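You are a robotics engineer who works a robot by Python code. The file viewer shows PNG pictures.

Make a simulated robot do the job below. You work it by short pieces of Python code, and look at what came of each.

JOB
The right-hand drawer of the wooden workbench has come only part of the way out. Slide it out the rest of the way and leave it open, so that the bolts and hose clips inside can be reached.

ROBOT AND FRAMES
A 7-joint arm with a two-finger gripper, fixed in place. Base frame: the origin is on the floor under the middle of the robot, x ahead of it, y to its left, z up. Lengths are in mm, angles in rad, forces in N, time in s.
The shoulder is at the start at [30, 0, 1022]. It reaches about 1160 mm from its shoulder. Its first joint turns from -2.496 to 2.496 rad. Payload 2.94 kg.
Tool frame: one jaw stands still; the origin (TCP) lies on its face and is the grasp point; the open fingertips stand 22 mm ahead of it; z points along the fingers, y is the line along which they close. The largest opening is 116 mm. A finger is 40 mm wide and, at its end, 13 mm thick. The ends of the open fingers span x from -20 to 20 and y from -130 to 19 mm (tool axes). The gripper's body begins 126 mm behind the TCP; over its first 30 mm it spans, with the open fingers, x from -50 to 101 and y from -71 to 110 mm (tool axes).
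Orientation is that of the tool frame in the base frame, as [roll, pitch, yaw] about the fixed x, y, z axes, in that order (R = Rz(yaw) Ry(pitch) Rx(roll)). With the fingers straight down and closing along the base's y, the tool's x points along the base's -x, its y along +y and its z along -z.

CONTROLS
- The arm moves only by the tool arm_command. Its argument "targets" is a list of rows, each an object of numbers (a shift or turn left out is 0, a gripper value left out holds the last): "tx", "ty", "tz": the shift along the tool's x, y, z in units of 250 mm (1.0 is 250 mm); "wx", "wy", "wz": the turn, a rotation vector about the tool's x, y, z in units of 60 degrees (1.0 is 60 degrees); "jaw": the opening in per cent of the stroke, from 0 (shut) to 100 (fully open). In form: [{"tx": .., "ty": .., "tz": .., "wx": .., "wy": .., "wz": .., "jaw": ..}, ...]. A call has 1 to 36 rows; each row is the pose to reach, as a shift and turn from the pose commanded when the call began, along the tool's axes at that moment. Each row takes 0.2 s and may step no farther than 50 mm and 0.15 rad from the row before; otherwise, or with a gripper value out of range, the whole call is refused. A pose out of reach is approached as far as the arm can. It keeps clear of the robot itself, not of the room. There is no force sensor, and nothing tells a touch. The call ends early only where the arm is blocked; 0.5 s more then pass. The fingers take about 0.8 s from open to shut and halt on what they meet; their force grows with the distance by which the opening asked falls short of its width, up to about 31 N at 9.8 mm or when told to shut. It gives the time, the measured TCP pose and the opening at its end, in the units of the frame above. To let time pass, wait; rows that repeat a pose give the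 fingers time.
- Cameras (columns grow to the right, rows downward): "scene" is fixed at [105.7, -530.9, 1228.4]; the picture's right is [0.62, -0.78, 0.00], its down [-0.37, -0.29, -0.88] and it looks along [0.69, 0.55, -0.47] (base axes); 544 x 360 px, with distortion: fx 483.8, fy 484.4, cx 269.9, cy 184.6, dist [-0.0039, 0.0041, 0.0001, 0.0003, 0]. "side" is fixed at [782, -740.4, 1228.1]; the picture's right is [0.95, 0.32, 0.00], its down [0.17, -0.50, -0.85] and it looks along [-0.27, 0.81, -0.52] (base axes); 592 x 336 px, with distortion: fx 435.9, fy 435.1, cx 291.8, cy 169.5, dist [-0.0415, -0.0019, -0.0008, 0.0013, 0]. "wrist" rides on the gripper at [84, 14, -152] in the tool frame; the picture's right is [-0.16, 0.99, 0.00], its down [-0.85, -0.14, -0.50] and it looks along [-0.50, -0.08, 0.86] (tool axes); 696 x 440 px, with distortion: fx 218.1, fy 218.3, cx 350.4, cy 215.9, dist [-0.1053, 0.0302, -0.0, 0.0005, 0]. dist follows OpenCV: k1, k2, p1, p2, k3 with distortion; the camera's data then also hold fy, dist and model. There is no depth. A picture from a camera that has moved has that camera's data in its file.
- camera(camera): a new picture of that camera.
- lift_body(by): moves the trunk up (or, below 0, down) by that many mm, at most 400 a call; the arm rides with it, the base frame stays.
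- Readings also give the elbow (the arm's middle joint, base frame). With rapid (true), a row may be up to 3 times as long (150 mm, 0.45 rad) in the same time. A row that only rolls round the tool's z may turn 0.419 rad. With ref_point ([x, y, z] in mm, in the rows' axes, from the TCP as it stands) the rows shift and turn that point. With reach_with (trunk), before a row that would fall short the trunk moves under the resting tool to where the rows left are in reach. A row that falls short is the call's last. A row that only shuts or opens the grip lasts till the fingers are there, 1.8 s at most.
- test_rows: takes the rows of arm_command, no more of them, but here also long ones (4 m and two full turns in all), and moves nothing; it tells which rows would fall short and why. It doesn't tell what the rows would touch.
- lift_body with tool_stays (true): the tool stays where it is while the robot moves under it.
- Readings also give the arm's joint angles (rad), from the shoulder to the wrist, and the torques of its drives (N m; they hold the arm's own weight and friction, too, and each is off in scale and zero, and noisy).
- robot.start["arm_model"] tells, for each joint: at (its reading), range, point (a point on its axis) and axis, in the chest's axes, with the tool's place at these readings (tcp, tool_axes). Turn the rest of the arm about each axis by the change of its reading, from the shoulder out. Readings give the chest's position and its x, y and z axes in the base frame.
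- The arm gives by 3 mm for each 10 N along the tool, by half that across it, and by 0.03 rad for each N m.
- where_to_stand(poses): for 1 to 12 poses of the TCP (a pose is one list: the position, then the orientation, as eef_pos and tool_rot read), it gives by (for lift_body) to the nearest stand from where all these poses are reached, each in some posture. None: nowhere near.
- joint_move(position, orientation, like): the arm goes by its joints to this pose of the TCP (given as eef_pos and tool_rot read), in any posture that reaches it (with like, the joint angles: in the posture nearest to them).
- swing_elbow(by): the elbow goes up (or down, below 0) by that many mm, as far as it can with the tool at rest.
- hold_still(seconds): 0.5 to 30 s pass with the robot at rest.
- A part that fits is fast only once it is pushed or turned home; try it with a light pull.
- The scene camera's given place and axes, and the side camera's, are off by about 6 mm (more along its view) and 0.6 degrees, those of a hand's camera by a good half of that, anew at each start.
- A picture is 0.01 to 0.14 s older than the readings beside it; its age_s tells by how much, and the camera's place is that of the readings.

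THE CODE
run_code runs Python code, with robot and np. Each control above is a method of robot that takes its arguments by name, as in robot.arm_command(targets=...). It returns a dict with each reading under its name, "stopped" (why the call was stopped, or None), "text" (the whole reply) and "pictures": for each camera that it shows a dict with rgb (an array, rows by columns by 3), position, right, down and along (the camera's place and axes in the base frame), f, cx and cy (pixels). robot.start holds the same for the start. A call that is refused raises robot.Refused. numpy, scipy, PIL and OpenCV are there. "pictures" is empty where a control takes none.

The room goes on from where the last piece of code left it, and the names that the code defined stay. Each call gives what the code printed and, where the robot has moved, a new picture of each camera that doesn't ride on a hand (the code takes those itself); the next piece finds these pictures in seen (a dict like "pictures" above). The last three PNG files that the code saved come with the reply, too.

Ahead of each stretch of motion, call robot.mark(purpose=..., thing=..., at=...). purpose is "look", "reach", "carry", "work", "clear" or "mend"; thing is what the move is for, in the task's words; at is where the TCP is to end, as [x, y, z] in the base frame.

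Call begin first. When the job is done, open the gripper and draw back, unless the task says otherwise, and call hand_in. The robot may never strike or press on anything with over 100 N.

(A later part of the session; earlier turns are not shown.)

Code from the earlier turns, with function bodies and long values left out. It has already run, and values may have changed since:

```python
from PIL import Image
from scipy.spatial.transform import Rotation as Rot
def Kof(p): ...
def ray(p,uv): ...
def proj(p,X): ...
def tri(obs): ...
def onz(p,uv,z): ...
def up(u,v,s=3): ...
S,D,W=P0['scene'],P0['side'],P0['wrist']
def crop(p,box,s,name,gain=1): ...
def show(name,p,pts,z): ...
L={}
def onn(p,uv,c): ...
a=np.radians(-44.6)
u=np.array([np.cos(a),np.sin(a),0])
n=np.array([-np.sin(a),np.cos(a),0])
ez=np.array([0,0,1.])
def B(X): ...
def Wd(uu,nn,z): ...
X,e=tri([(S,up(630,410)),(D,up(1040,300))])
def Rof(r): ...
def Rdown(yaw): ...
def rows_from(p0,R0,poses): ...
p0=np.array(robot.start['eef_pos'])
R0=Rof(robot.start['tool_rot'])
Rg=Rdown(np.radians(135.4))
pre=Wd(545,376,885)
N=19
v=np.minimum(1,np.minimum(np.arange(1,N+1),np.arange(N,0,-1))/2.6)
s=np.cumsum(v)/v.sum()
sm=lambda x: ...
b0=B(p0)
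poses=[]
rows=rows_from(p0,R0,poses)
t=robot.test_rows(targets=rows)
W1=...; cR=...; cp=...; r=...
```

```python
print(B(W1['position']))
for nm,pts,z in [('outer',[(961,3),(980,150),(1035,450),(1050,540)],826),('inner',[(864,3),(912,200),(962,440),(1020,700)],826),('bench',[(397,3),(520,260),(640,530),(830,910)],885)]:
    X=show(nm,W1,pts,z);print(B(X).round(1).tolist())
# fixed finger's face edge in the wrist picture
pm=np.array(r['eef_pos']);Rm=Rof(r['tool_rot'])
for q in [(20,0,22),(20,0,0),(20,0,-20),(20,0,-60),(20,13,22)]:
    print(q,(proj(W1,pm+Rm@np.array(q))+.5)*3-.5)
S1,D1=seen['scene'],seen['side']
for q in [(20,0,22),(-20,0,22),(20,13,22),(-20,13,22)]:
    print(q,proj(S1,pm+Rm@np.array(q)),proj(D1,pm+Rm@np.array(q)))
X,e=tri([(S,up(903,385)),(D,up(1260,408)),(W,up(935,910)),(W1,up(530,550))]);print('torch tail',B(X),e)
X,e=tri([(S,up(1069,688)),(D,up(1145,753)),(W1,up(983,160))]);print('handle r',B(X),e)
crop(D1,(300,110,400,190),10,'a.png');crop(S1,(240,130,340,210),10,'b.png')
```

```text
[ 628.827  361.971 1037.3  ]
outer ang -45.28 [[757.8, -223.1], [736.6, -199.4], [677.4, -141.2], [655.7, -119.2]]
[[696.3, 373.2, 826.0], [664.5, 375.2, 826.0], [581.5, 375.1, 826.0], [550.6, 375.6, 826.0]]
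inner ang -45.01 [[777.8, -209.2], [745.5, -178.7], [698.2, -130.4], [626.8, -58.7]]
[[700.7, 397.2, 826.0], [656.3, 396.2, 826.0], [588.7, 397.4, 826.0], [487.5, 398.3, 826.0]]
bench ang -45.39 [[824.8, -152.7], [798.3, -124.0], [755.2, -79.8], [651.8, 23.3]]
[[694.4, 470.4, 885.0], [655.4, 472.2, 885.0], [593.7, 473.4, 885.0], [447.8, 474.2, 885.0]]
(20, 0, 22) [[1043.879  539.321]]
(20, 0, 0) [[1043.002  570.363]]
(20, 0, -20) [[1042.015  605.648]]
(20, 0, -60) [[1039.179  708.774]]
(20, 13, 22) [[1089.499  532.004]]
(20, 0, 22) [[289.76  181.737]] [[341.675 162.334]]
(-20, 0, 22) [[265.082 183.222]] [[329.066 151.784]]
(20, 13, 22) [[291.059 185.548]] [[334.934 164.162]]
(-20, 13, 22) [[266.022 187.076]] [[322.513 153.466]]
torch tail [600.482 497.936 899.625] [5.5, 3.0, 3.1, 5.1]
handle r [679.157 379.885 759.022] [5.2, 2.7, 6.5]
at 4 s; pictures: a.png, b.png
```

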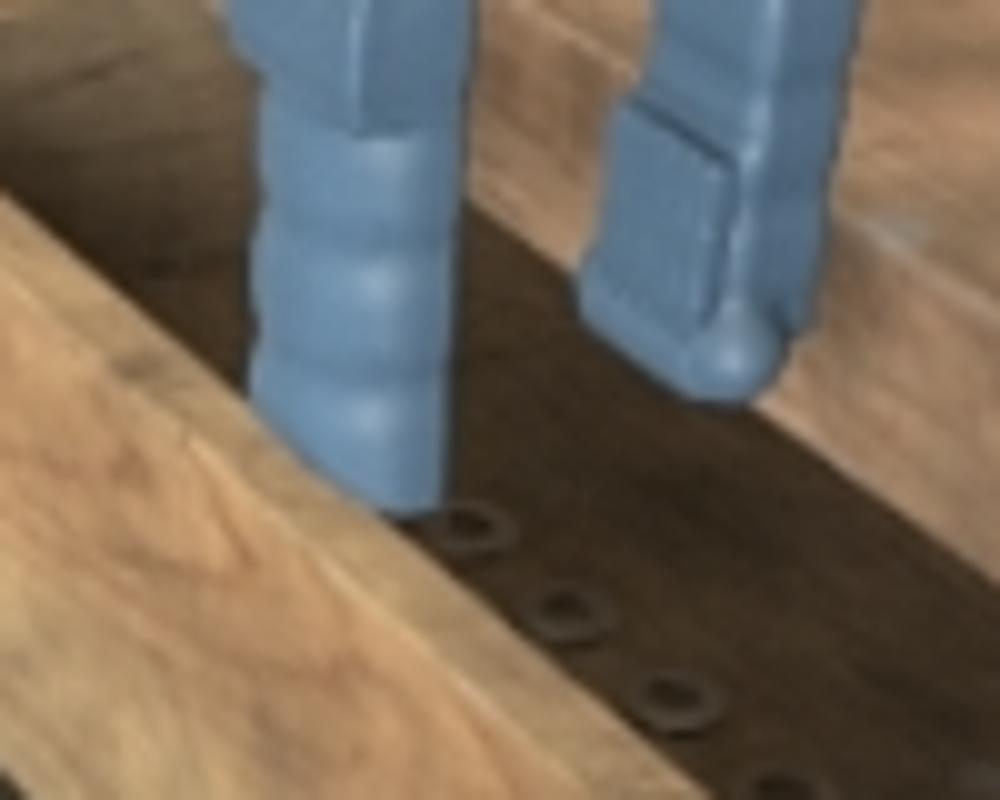

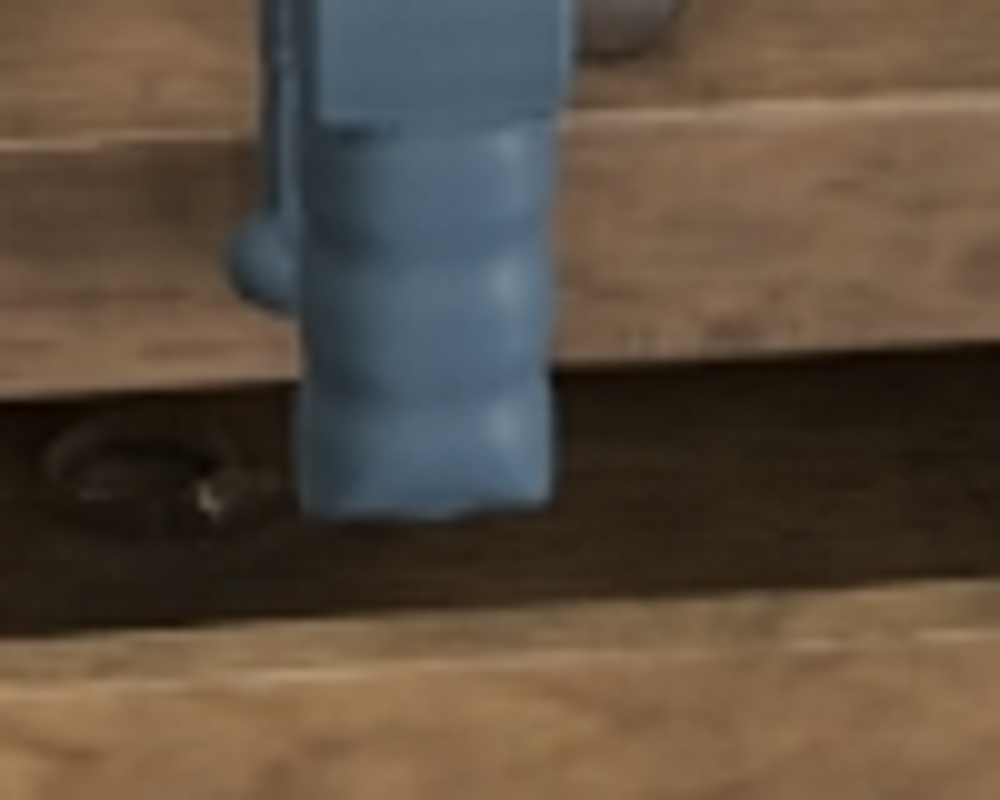

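```python
poses=[(Wd(545,373,875),Rg,44),(Wd(545,370,857),Rg,44),(Wd(545,370,838),Rg,44),(Wd(545,370,823),Rg,44),(Wd(545,371,816),Rg,44),(Wd(545,371,816),Rg,0)]
robot.mark(purpose='reach',thing='right-hand drawer',at=poses[-1][0].tolist())
r=robot.arm_command(targets=rows_from(cp,cR,poses));print(r['text']);print(B(r['eef_pos']))
cp=poses[-1][0]; rg=r
W2=robot.camera(camera='wrist')['pictures']['wrist']
im=Image.fromarray(W2['rgb']); im.resize((im.width*2,im.height*2),Image.LANCZOS).save('w2.png')
print(robot.test_rows(targets=rows_from(cp,cR,[(Wd(545,x,816),Rg,0) for x in range(350,40,-25)]))['text'])
```

```text
time: 6.5
eef_pos: [651.2, -117.5, 814.9]
tool_rot: [3.14, 0.002, -0.783]
opening: 17.8
joint angles: [-0.035, 0.393, 0.182, 0.243, -0.164, 0.325, -2.566]
joint torques: [1.95, -18.1, 0.5, -0.34, -1.35, 3.71, -0.08]
elbow: [481.1, -82.8, 1272.7]
joints allow a turn about the tool's z of: [5.76, -0.349]
trunk travel left (down, up): [-200.0, 290.0]
chest position: [4.7, 0.2, 1104.6]
chest axes: [[1.0, 0.0001, -0.0029], [-0.0001, 1.0, 0.0002], [0.0029, -0.0002, 1.0]]
[546.174 373.579 814.9  ]
every row is in reach
at 6 s; pictures: scene, side, w2.png
```

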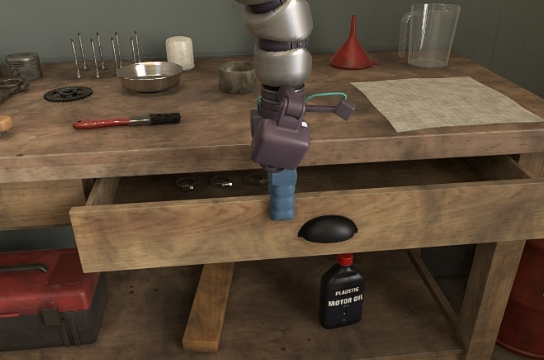

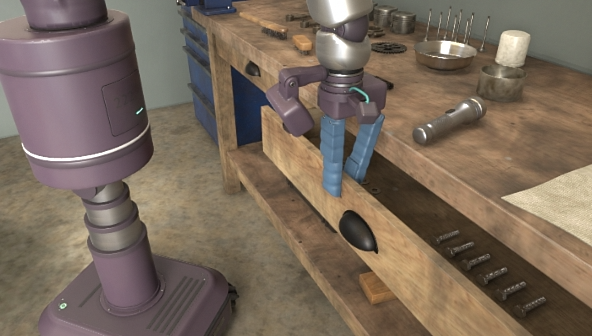

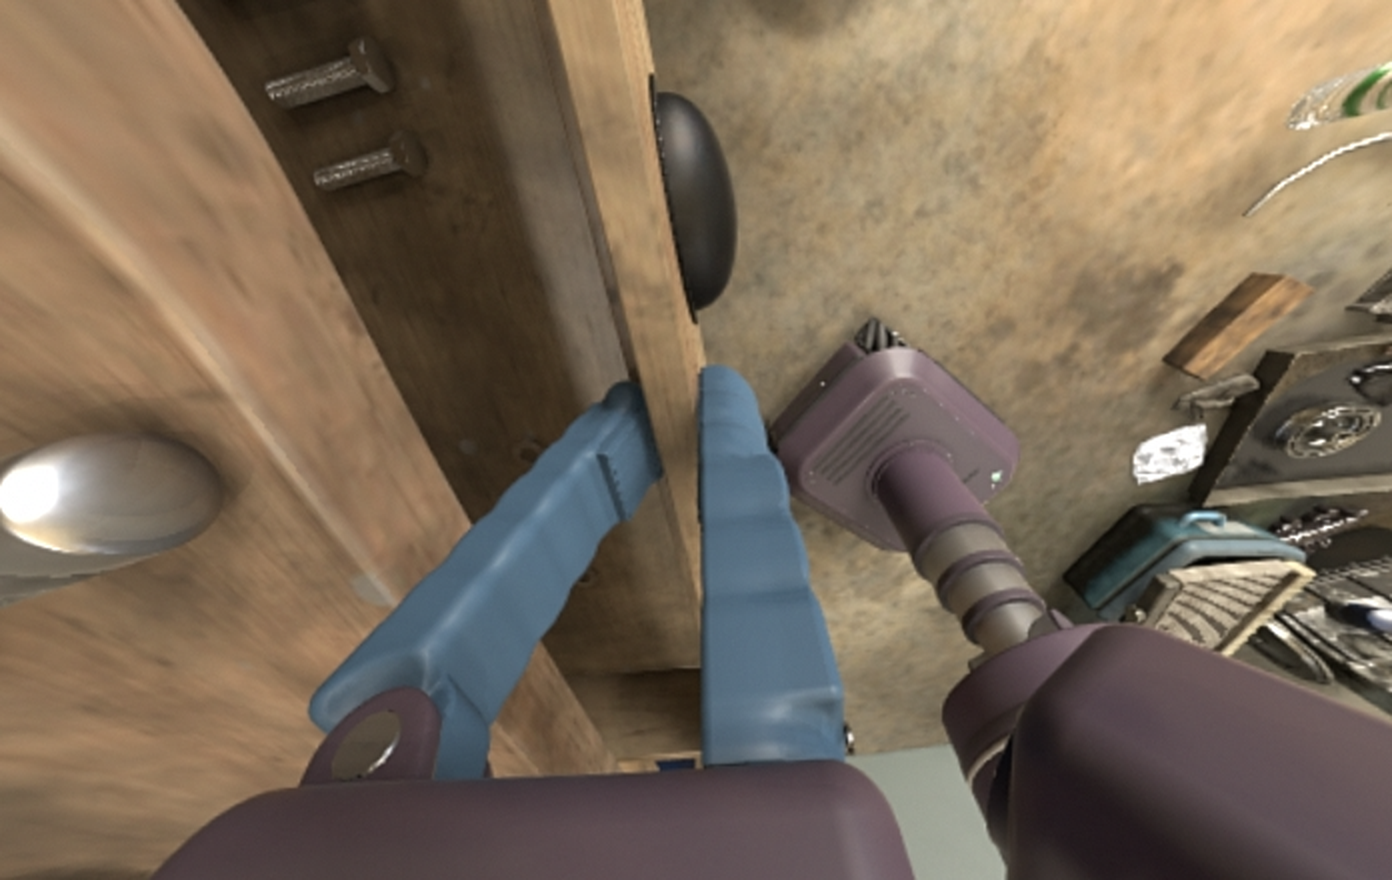

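```python
AM=robot.start['arm_model']
def force(r):
    q=np.array(r['joint angles']);C=np.array(r['chest axes']).T;c=np.array(r['chest position'])
    R=np.eye(3);t=np.zeros(3);ax=[];pt=[]
    for i in range(7):
        A=np.array(AM['axis'][i]);Pp=np.array(AM['point'][i])
        ax.append(R@A/np.linalg.norm(A));pt.append(R@Pp+t)
        Ri=Rot.from_rotvec(A*(q[i]-AM['at'][i])).as_matrix()
        t=R@(Pp-Ri@Pp)+t;R=R@Ri
    tcp=R@np.array(AM['tcp'])+t
    J=np.array([C@np.cross(ax[i],tcp-pt[i])/1000 for i in range(7)])
    k=J@(-n); tau=np.array(r['joint torques'])
    return {f'J{i+1}':round(float(tau[i]/k[i]),1) for i in (0,4,5) if abs(k[i])>.03}
print('rough pull N',force(rg))
a2=np.radians(-44.8); n2=np.array([-np.sin(a2),np.cos(a2),0])
def pull(steps,name):
    global cp,r
    d=np.cumsum(steps);poses=[(cp-n2*x,Rg,0) for x in d]
    robot.mark(purpose='work',thing='right-hand drawer',at=poses[-1][0].tolist())
    r=robot.arm_command(targets=rows_from(cp,cR,poses));print(r['text'])
    cp=poses[-1][0];print('stopped',r['stopped'],'cmd',B(cp),'meas',B(r['eef_pos']),'rough pull N',force(r))
    w=robot.camera(camera='wrist')['pictures']['wrist']
    im=Image.fromarray(w['rgb']); im.resize((im.width*2,im.height*2),Image.LANCZOS).save(name);return w
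W3=pull([5,10,12,12,12,12,11,9,7],'w3.png')
```

```text
rough pull N {'J1': 4.0, 'J5': 5.6, 'J6': 26.2}
time: 8.6
eef_pos: [586.8, -181.2, 814.8]
tool_rot: [3.141, -0.006, -0.786]
opening: 17.8
joint angles: [0.094, 0.347, 0.206, 0.319, -0.29, 0.265, -2.608]
joint torques: [1.82, -20.49, -0.73, -5.72, -1.44, 0.98, -0.15]
elbow: [439.4, -144.7, 1294.3]
joints allow a turn about the tool's z of: [5.585, -0.349]
trunk travel left (down, up): [-200.0, 290.0]
chest position: [3.4, -0.6, 1106.2]
chest axes: [[1.0, 0.0001, -0.0023], [-0.0001, 1.0, 0.0004], [0.0023, -0.0004, 1.0]]
stopped None cmd [544.686 281.001 816.   ] meas [545.047 283.004 814.8  ] rough pull N {'J1': 3.7, 'J5': 6.5, 'J6': 7.4}
at 9 s; pictures: scene, side, w3.png
```

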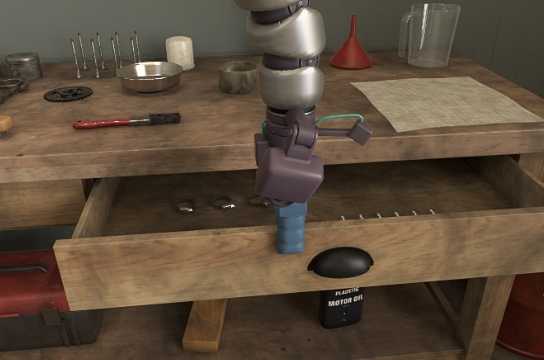

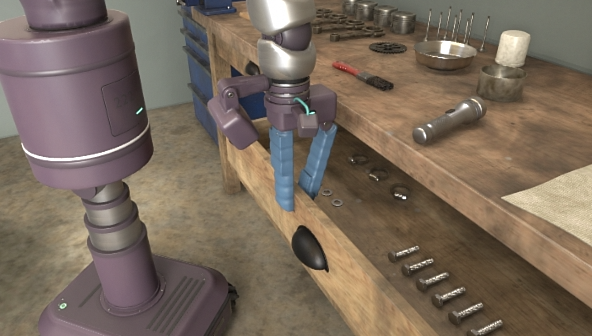

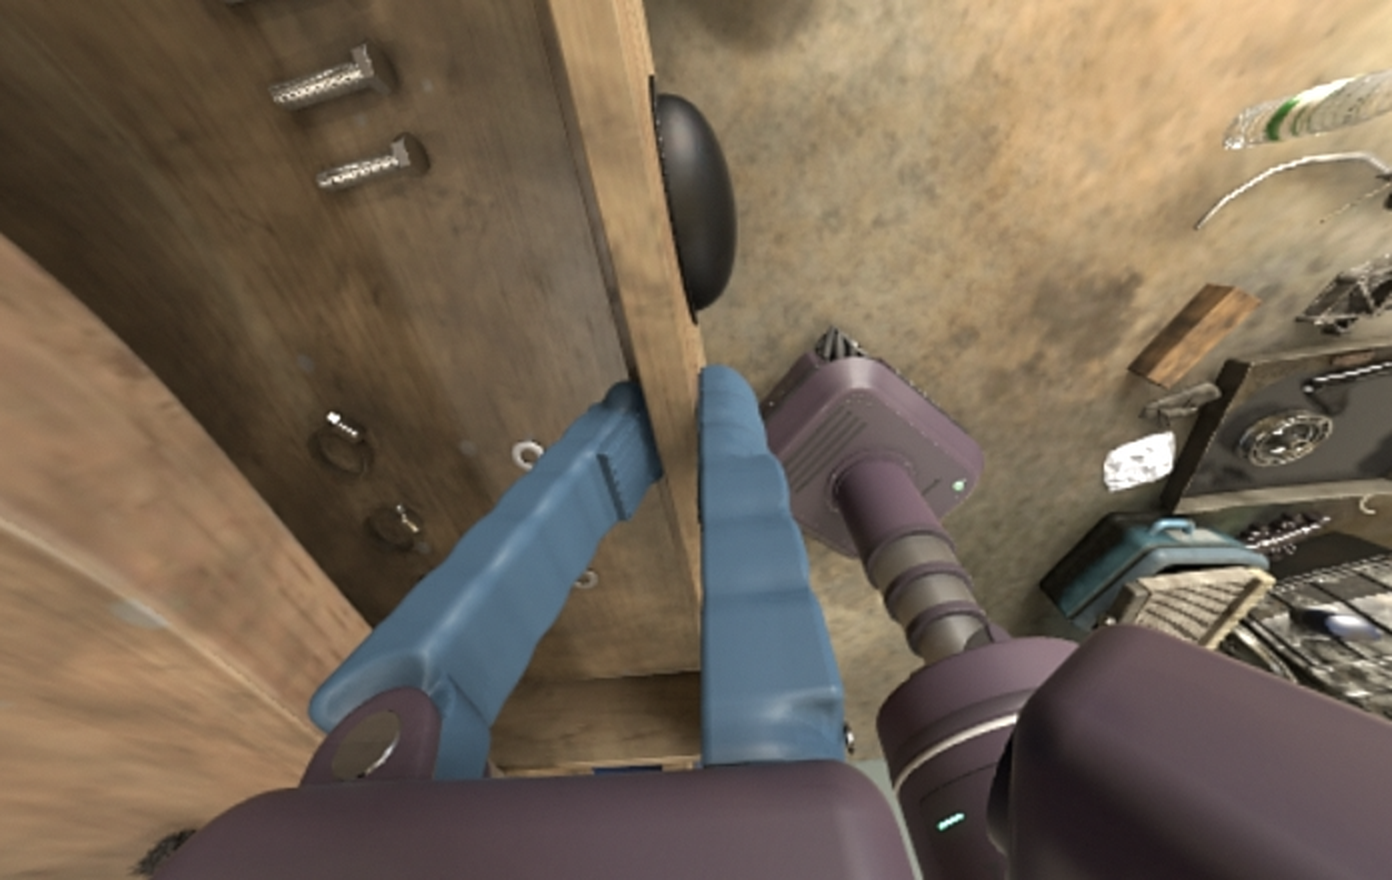

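```python
S3,D3=seen['scene'],seen['side']
crop(S3,(40,140,544,260),4,'a.png',2.5)
print('floor seen to',B(onz(S3,(200,172),722)))
# trunk silhouette distance from the base's z axis
for q in [(460,440),(430,290),(388,60),(70,440)]:
    o,d=ray(D,up(*q)); d2=d[:2]/np.linalg.norm(d[:2]); t=-(o[:2]@d2); print('trunk radius',np.linalg.norm(o[:2]+t*d2).round(0),'z',(o[2]+d[2]*t/np.linalg.norm(d[:2])).round(0))
print('left corner',B(onz(S3,(53,245),826)))
print('bench back',B(onz(S,up(1365,152),885)),B(onz(S,up(200,186),885)))
```

```text
floor seen to [410.608 708.63  722.   ]
trunk radius 153.0 z 683.0
trunk radius 151.0 z 823.0
trunk radius 151.0 z 1008.0
trunk radius 138.0 z 756.0
left corner [211.131 294.993 826.   ]
bench back [1197.949 1120.559  885.   ] [  45.176 1124.838  885.   ]
at 9 s; pictures: none, as the robot has not moved
```

View /workdir/runs/start0/a.png

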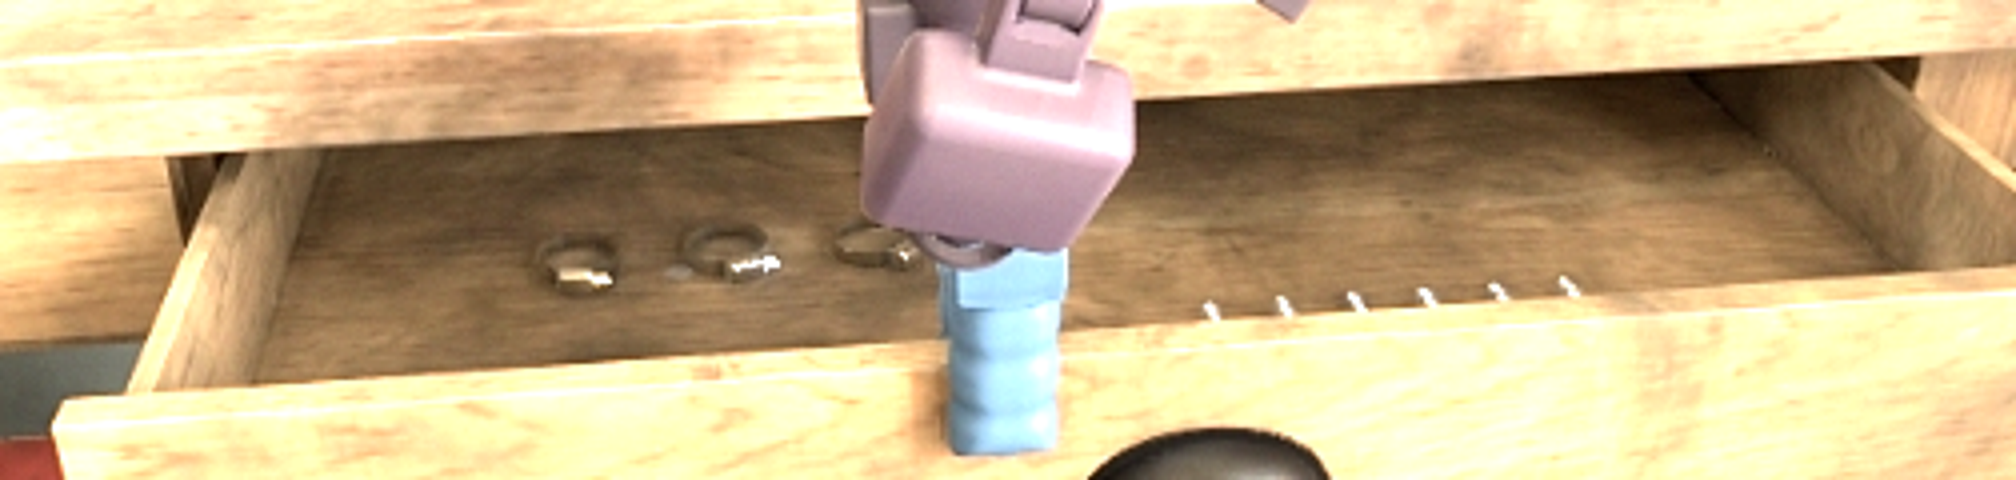

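```python
W4=pull([5,8,8,8,8,7,6],'w4.png')
```

```text
time: 10.3
eef_pos: [551.1, -217.7, 815.1]
tool_rot: [3.14, -0.002, -0.784]
opening: 17.8
joint angles: [0.171, 0.332, 0.222, 0.347, -0.354, 0.248, -2.642]
joint torques: [3.06, -23.7, -1.09, -14.8, -2.17, -1.54, -0.14]
elbow: [415.7, -179.2, 1300.5]
joints allow a turn about the tool's z of: [5.76, -0.349]
trunk travel left (down, up): [-200.0, 290.0]
chest position: [3.2, -0.5, 1106.1]
chest axes: [[1.0, 0.0001, -0.0023], [-0.0001, 1.0, 0.0004], [0.0023, -0.0004, 1.0]]
stopped None cmd [544.511 231.001 816.   ] meas [545.256 231.948 815.1  ] rough pull N {'J1': 6.2, 'J5': 10.0, 'J6': -12.4}
at 10 s; pictures: scene, side, w4.png
```

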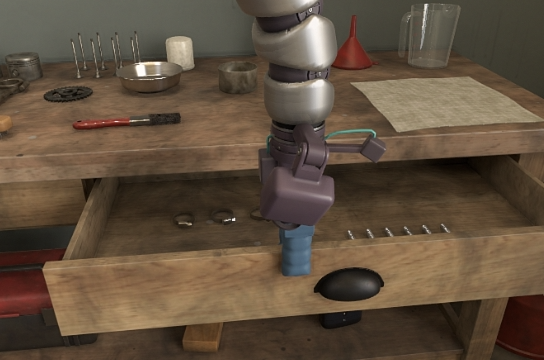

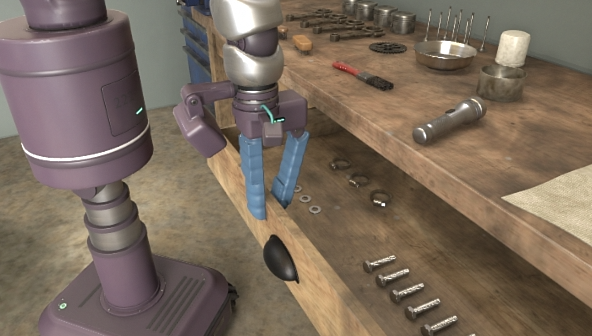

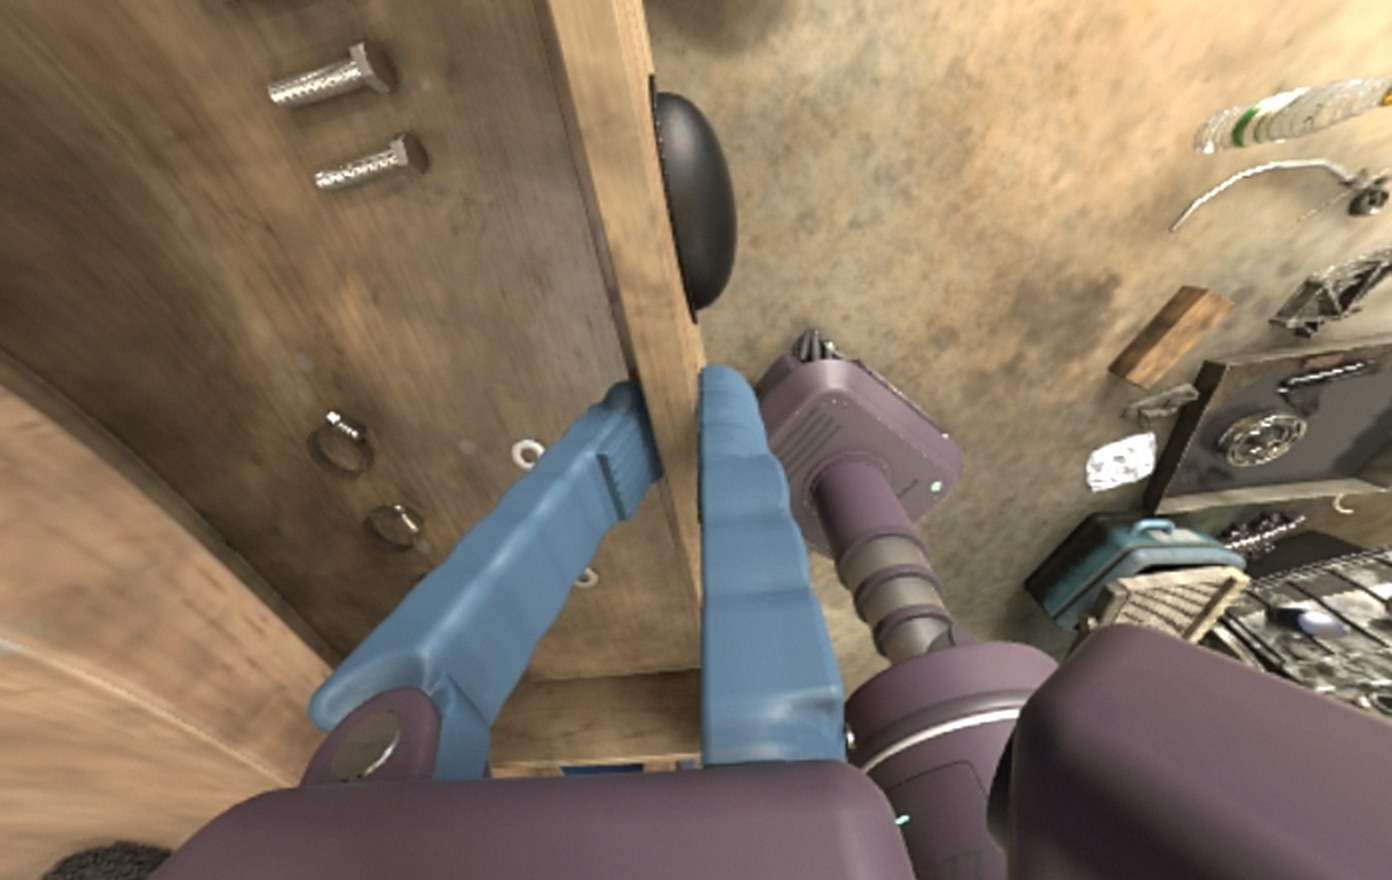

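```python
for q in [(20,360),(120,445),(235,550),(330,645)]:
    print(B(onz(W4,up(*q,2),720)),B(onz(W4,up(*q,2),712)))
print('washer',B(tri([(W3,up(527,455,2)),(seen['side'],(315,209.5))])[0]))
X,e=tri([(W4,up(527,455,2)),(seen['side'],(315,209.5))]);print(B(X),e)
crop(seen['scene'],(40,140,544,260),4,'a.png',2.5)
```

```text
[612.216 657.53  720.   ] [611.701 671.774 712.   ]
[548.843 663.443 720.   ] [546.273 677.878 712.   ]
[439.556 662.427 720.   ] [433.442 676.83  712.   ]
[302.605 663.092 720.   ] [292.049 677.516 712.   ]
washer [501.666 382.5   733.129]
[484.035 372.316 711.021] [2.8, 2.8]
at 10 s; pictures: none, as the robot has not moved
```

View /workdir/runs/start0/a.png

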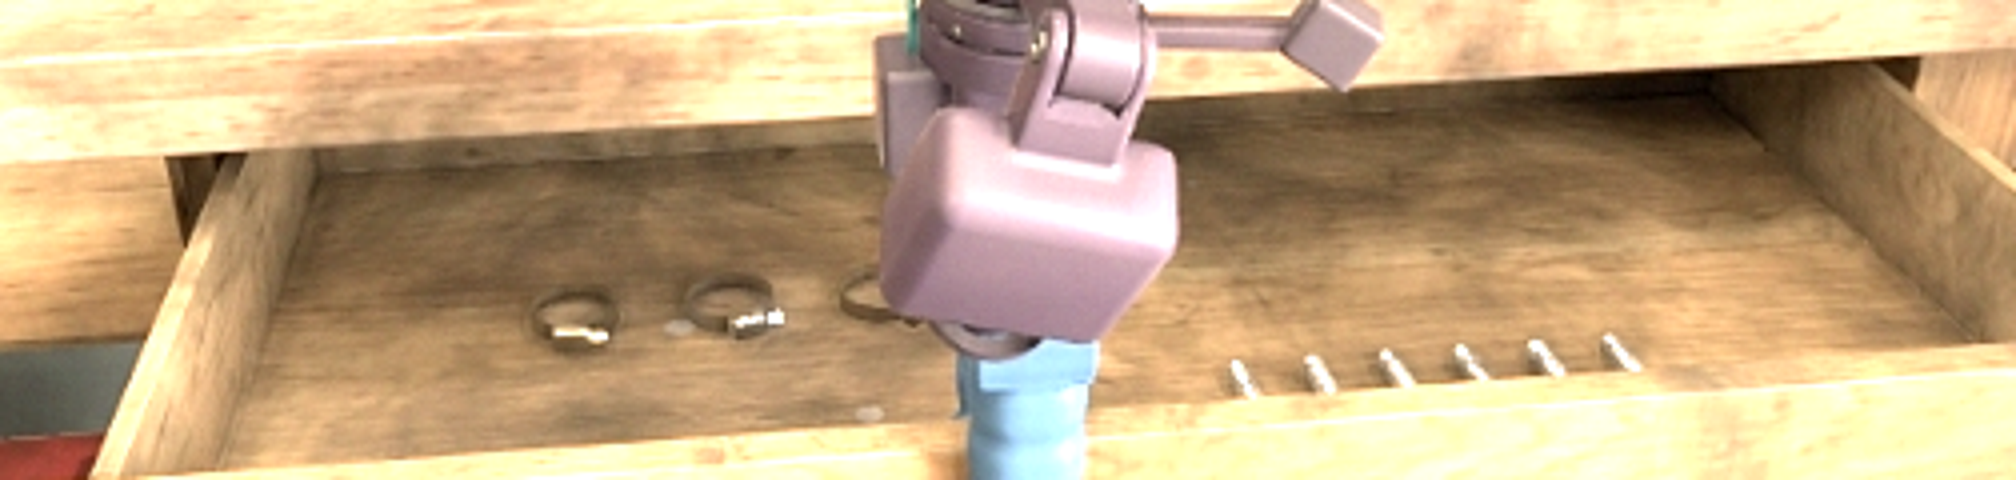

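```python
cp_true=cp.copy()
def pull(steps,name,dz=0):
    global cp,r
    d=np.cumsum(steps);poses=[(cp-n2*x+ez*dz*x/d[-1],Rg,0) for x in d]
    robot.mark(purpose='work',thing='right-hand drawer',at=poses[-1][0].tolist())
    r=robot.arm_command(targets=rows_from(cp,cR,poses));print(r['text'])
    cp=poses[-1][0];print('stopped',r['stopped'],'cmd',B(cp),'meas',B(r['eef_pos']),'rough pull N',force(r))
    w=robot.camera(camera='wrist')['pictures']['wrist']
    im=Image.fromarray(w['rgb']); im.resize((im.width*2,im.height*2),Image.LANCZOS).save(name);return w
W5=pull([5,6,6,6,6,6],'w5.png',dz=-1)
```

```text
time: 11.9
eef_pos: [526.0, -243.1, 815.7]
tool_rot: [3.14, -0.004, -0.784]
opening: 17.8
joint angles: [0.232, 0.321, 0.23, 0.365, -0.403, 0.234, -2.663]
joint torques: [1.74, -9.95, -1.15, 4.01, -1.11, 3.78, -0.24]
elbow: [397.8, -200.7, 1302.0]
joints allow a turn about the tool's z of: [5.934, -0.349]
trunk travel left (down, up): [-200.0, 290.0]
chest position: [3.2, -1.0, 1106.2]
chest axes: [[1.0, -0.0001, -0.0021], [0.0001, 1.0, 0.0008], [0.0021, -0.0008, 1.0]]
stopped None cmd [544.389 196.001 815.   ] meas [545.219 196.239 815.7  ] rough pull N {'J1': 3.5, 'J5': 5.2, 'J6': 31.6}
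at 12 s; pictures: scene, side, w5.png
```

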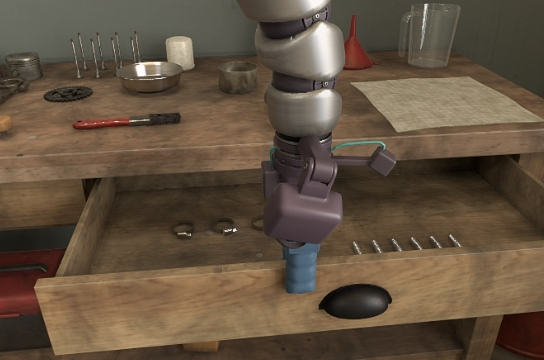

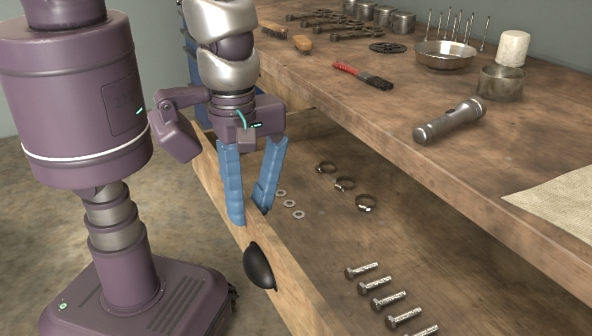

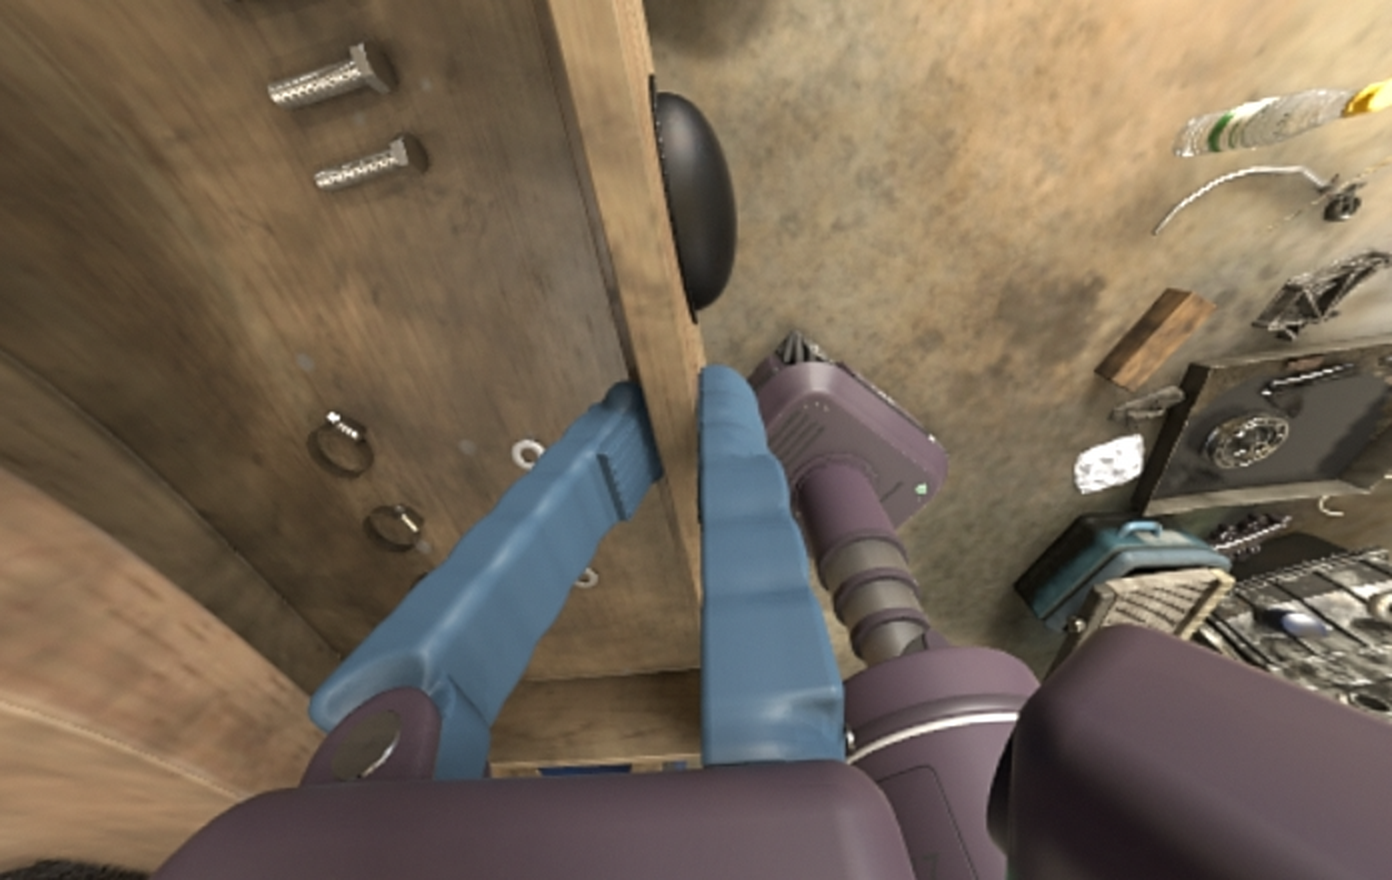

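```python
W6=pull([5,6,6,6,5],'w6.png',dz=0.4)
```

```text
time: 13.2
eef_pos: [505.7, -263.0, 815.3]
tool_rot: [3.14, 0.0, -0.784]
opening: 17.8
joint angles: [0.281, 0.314, 0.241, 0.375, -0.442, 0.229, -2.69]
joint torques: [1.65, -13.96, -1.7, -3.91, -1.54, 1.34, -0.26]
elbow: [382.8, -219.4, 1310.7]
joints allow a turn about the tool's z of: [5.934, -0.349]
trunk travel left (down, up): [-200.0, 290.0]
chest position: [3.0, -0.8, 1106.2]
chest axes: [[1.0, 0.0, -0.002], [0.0, 1.0, 0.0007], [0.002, -0.0007, 1.0]]
stopped None cmd [544.291 168.001 815.4  ] meas [544.738 167.816 815.3  ] rough pull N {'J1': 3.3, 'J5': 7.3, 'J6': 11.8}
at 13 s; pictures: scene, side, w6.png
```

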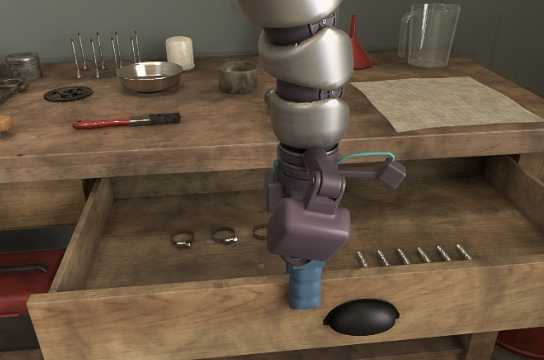

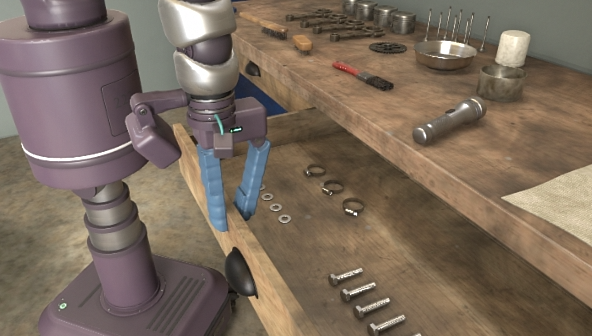

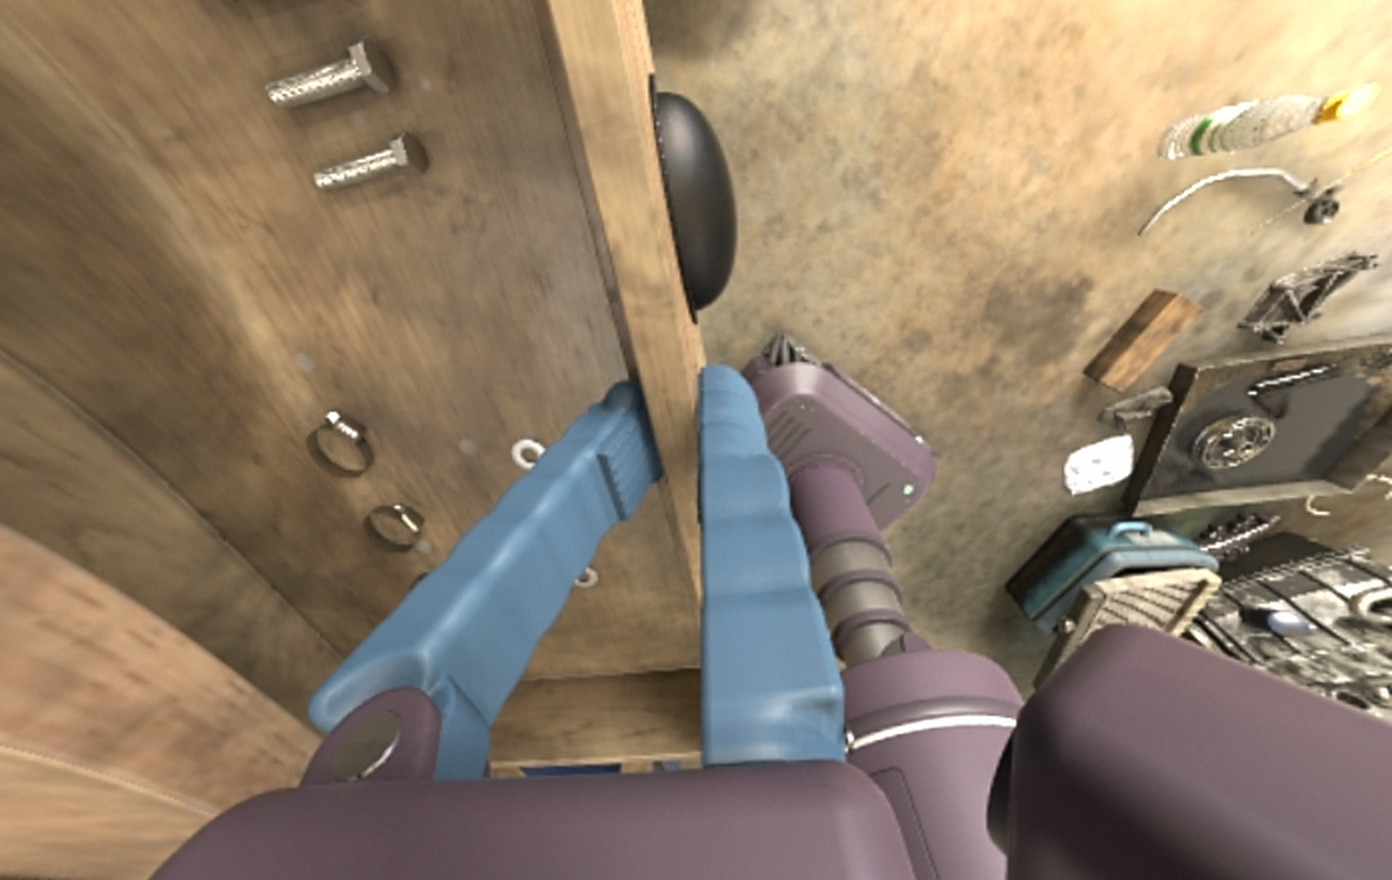

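```python
W7=pull([5,6,6,5],'w7.png')
```

```text
time: 14.4
eef_pos: [490.4, -278.3, 815.0]
tool_rot: [3.14, 0.0, -0.784]
opening: 17.8
joint angles: [0.318, 0.311, 0.248, 0.382, -0.469, 0.225, -2.709]
joint torques: [2.54, -16.88, -1.85, -11.3, -1.45, -0.99, -0.22]
elbow: [368.7, -233.2, 1308.0]
joints allow a turn about the tool's z of: [6.109, -0.349]
trunk travel left (down, up): [-200.0, 290.0]
chest position: [2.5, -1.4, 1106.1]
chest axes: [[1.0, 0.0, -0.0018], [0.0, 1.0, 0.0008], [0.0018, -0.0008, 1.0]]
stopped None cmd [544.215 146.001 815.4  ] meas [544.587 146.179 815.   ] rough pull N {'J1': 5.1, 'J5': 6.8, 'J6': -9.1}
at 14 s; pictures: scene, side, w7.png
```

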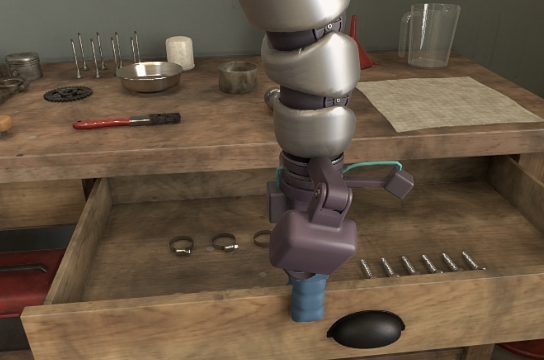

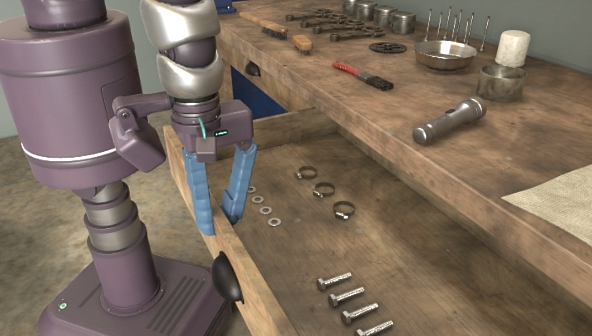

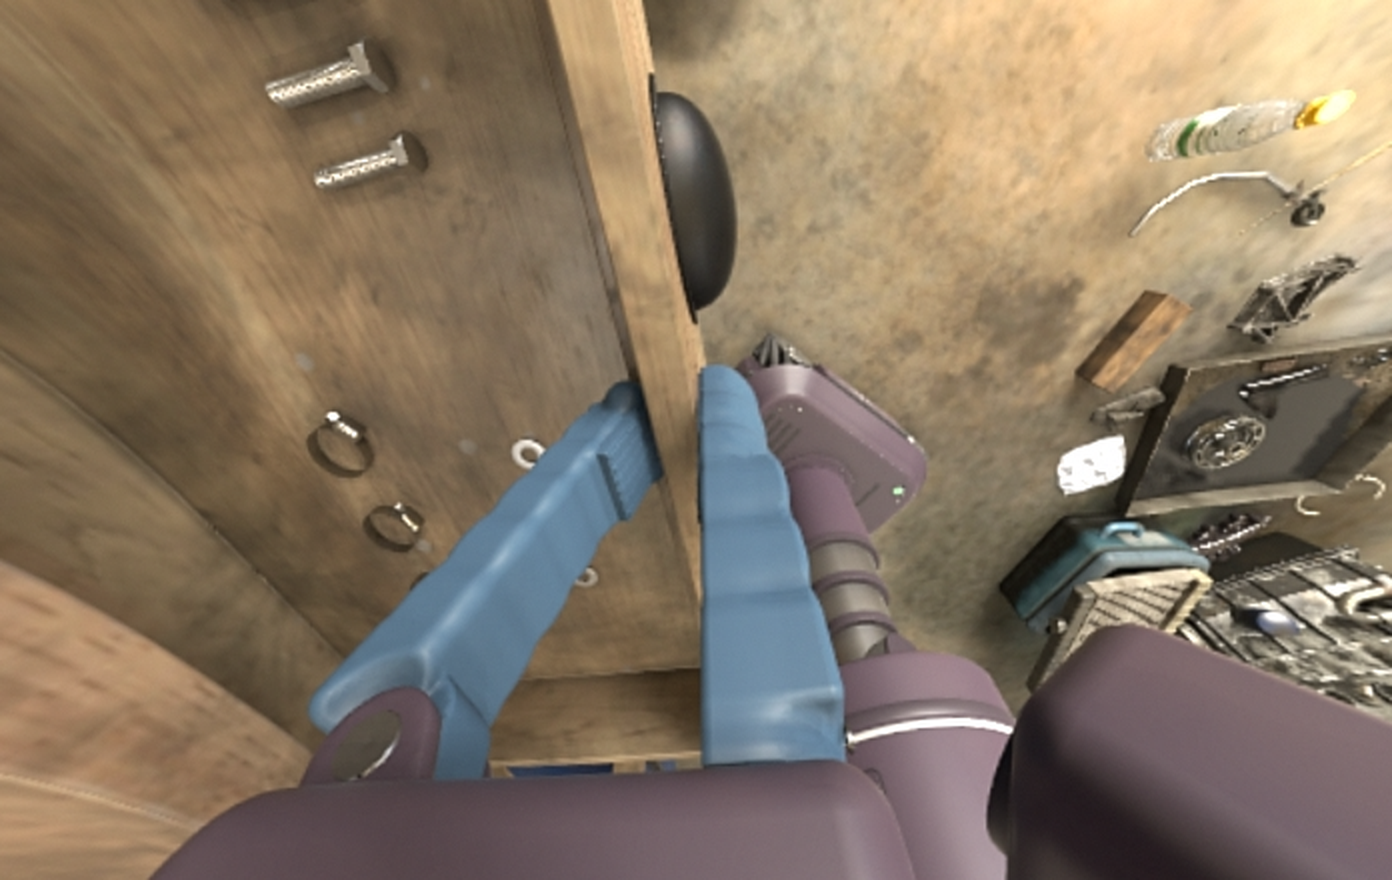

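```python
S7,D7=seen['scene'],seen['side']
crop(S7,(60,160,180,250),9,'a.png',2.0);crop(D7,(270,80,400,180),9,'b.png',2.0);crop(S7,(444,140,544,230),9,'c.png',2.0)
for q in [(20,360),(120,445),(235,550),(330,645)]:
    print(B(onz(W7,up(*q,2),716)))
X,e=tri([(W7,up(527,455,2)),(D7,(274.5,222))]);print('washer',B(X),e)
```

```text
[611.071 583.003 716.   ]
[546.178 589.195 716.   ]
[434.196 588.337 716.   ]
[293.723 589.258 716.   ]
washer [481.448 287.352 709.27 ] [1.3, 1.3]
at 14 s; pictures: a.png, b.png, c.png
```

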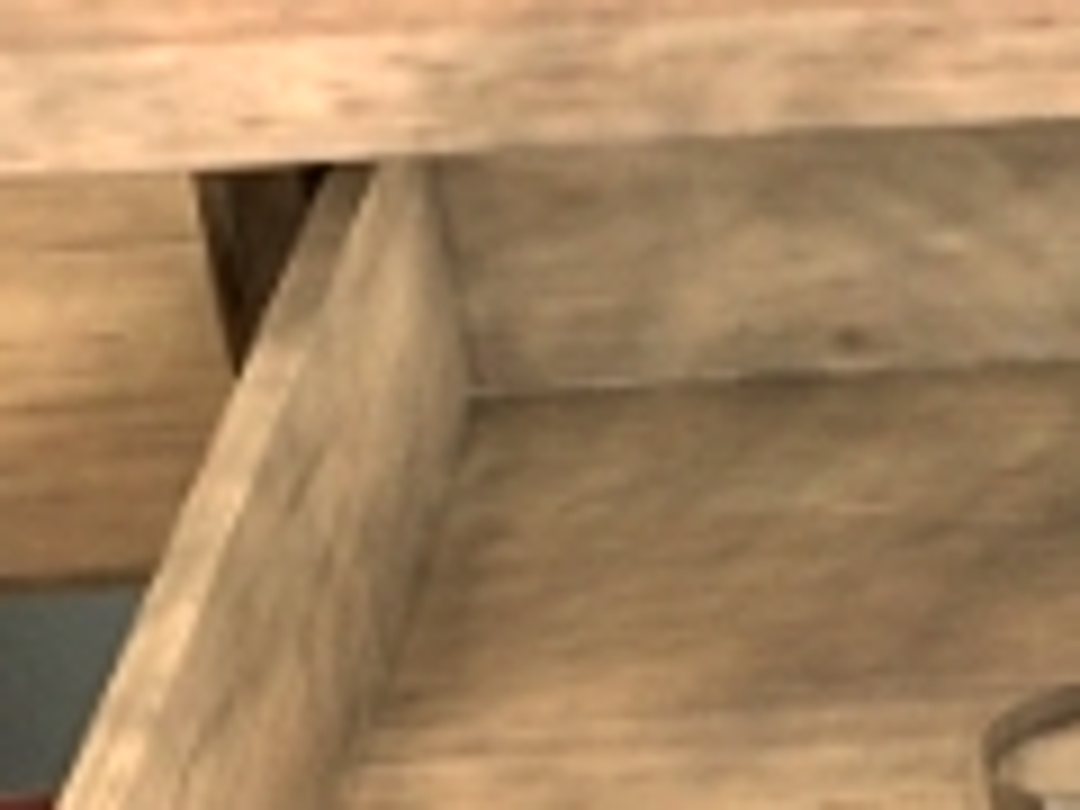

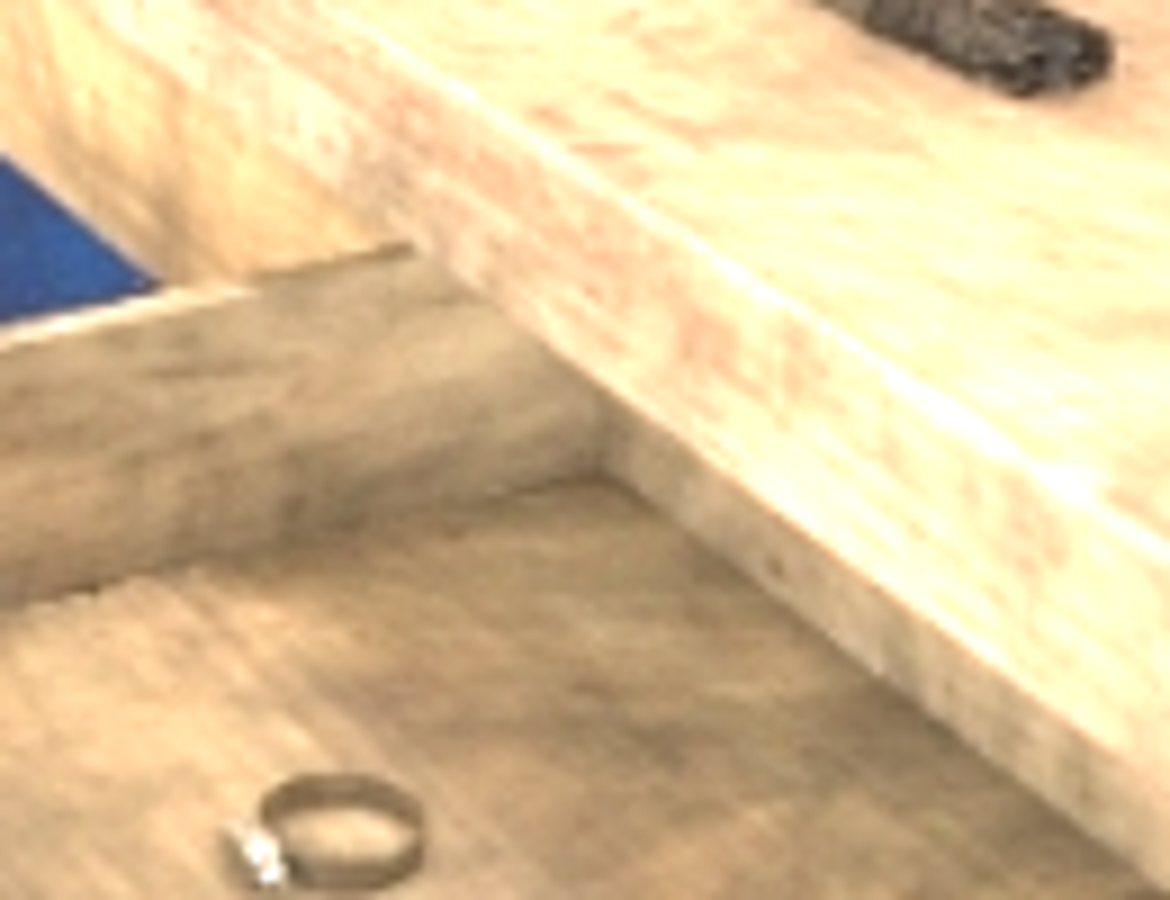

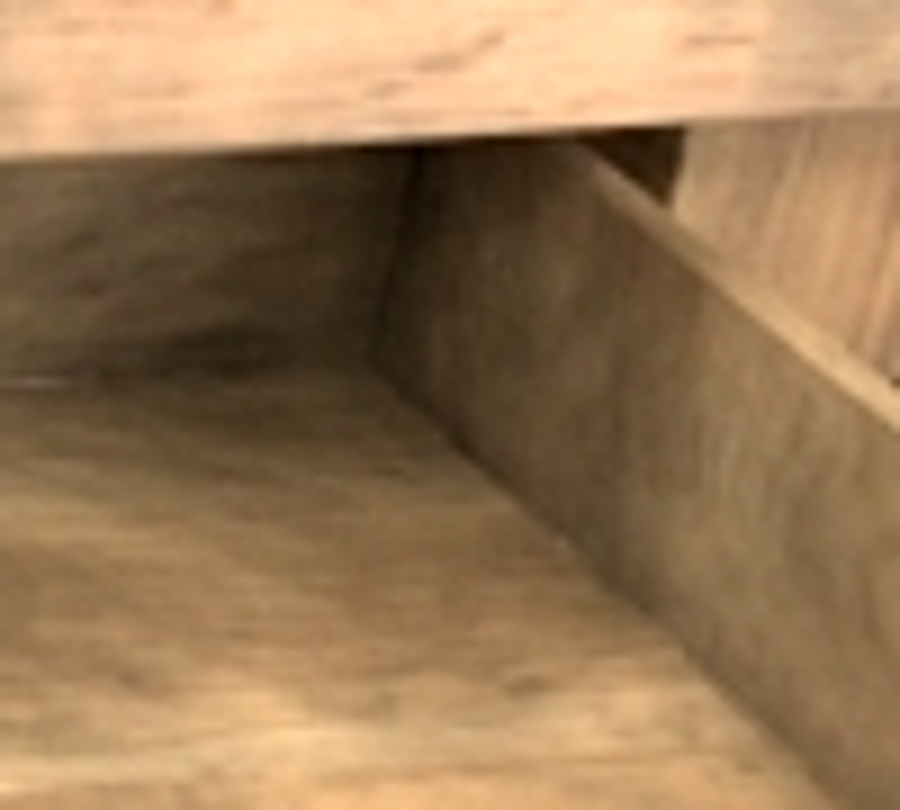

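```python
def cu(x0,y0,uu,vv,s=9): q=up(uu,vv,s); return (x0+q[0],y0+q[1])
X,e=tri([(S7,cu(60,160,470,395)),(D7,cu(270,80,600,475))]);print('back-left floor corner',B(X),e)
X,e=tri([(S7,cu(60,160,850,340)),(D7,cu(270,80,775,567))]);print('knot in back wall',B(X),e)
X,e=tri([(S7,(22.5,316)),(D7,(163,127))]);print('front corner',B(X),e)
```

```text
back-left floor corner [232.524 580.875 723.491] [1.7, 1.7]
knot in back wall [317.98  581.694 732.737] [0.5, 0.5]
front corner [211.877 155.76  822.607] [0.1, 0.1]
at 14 s; pictures: none, as the robot has not moved
```

```python
W8=pull([5,5,5,5],'w8.png')
```

```text
time: 15.6
eef_pos: [481.5, -285.7, 818.3]
tool_rot: [-3.129, 0.0, -0.781]
opening: 27.5
joint angles: [0.342, 0.305, 0.262, 0.386, -0.487, 0.223, -2.74]
joint torques: [13.46, 0.24, -0.29, -14.66, -7.47, 9.47, -0.06]
elbow: [358.4, -244.7, 1310.4]
joints allow a turn about the tool's z of: [6.109, -0.175]
trunk travel left (down, up): [-200.0, 290.0]
chest position: [3.1, 1.4, 1106.6]
chest axes: [[1.0, 0.0003, -0.003], [-0.0003, 1.0, -0.0011], [0.003, 0.0011, 1.0]]
stopped None cmd [544.145 126.001 815.4  ] meas [543.446 134.661 818.3  ] rough pull N {'J1': 27.0, 'J5': 35.0, 'J6': 92.6}
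at 17 s; pictures: scene, side, w8.png
```

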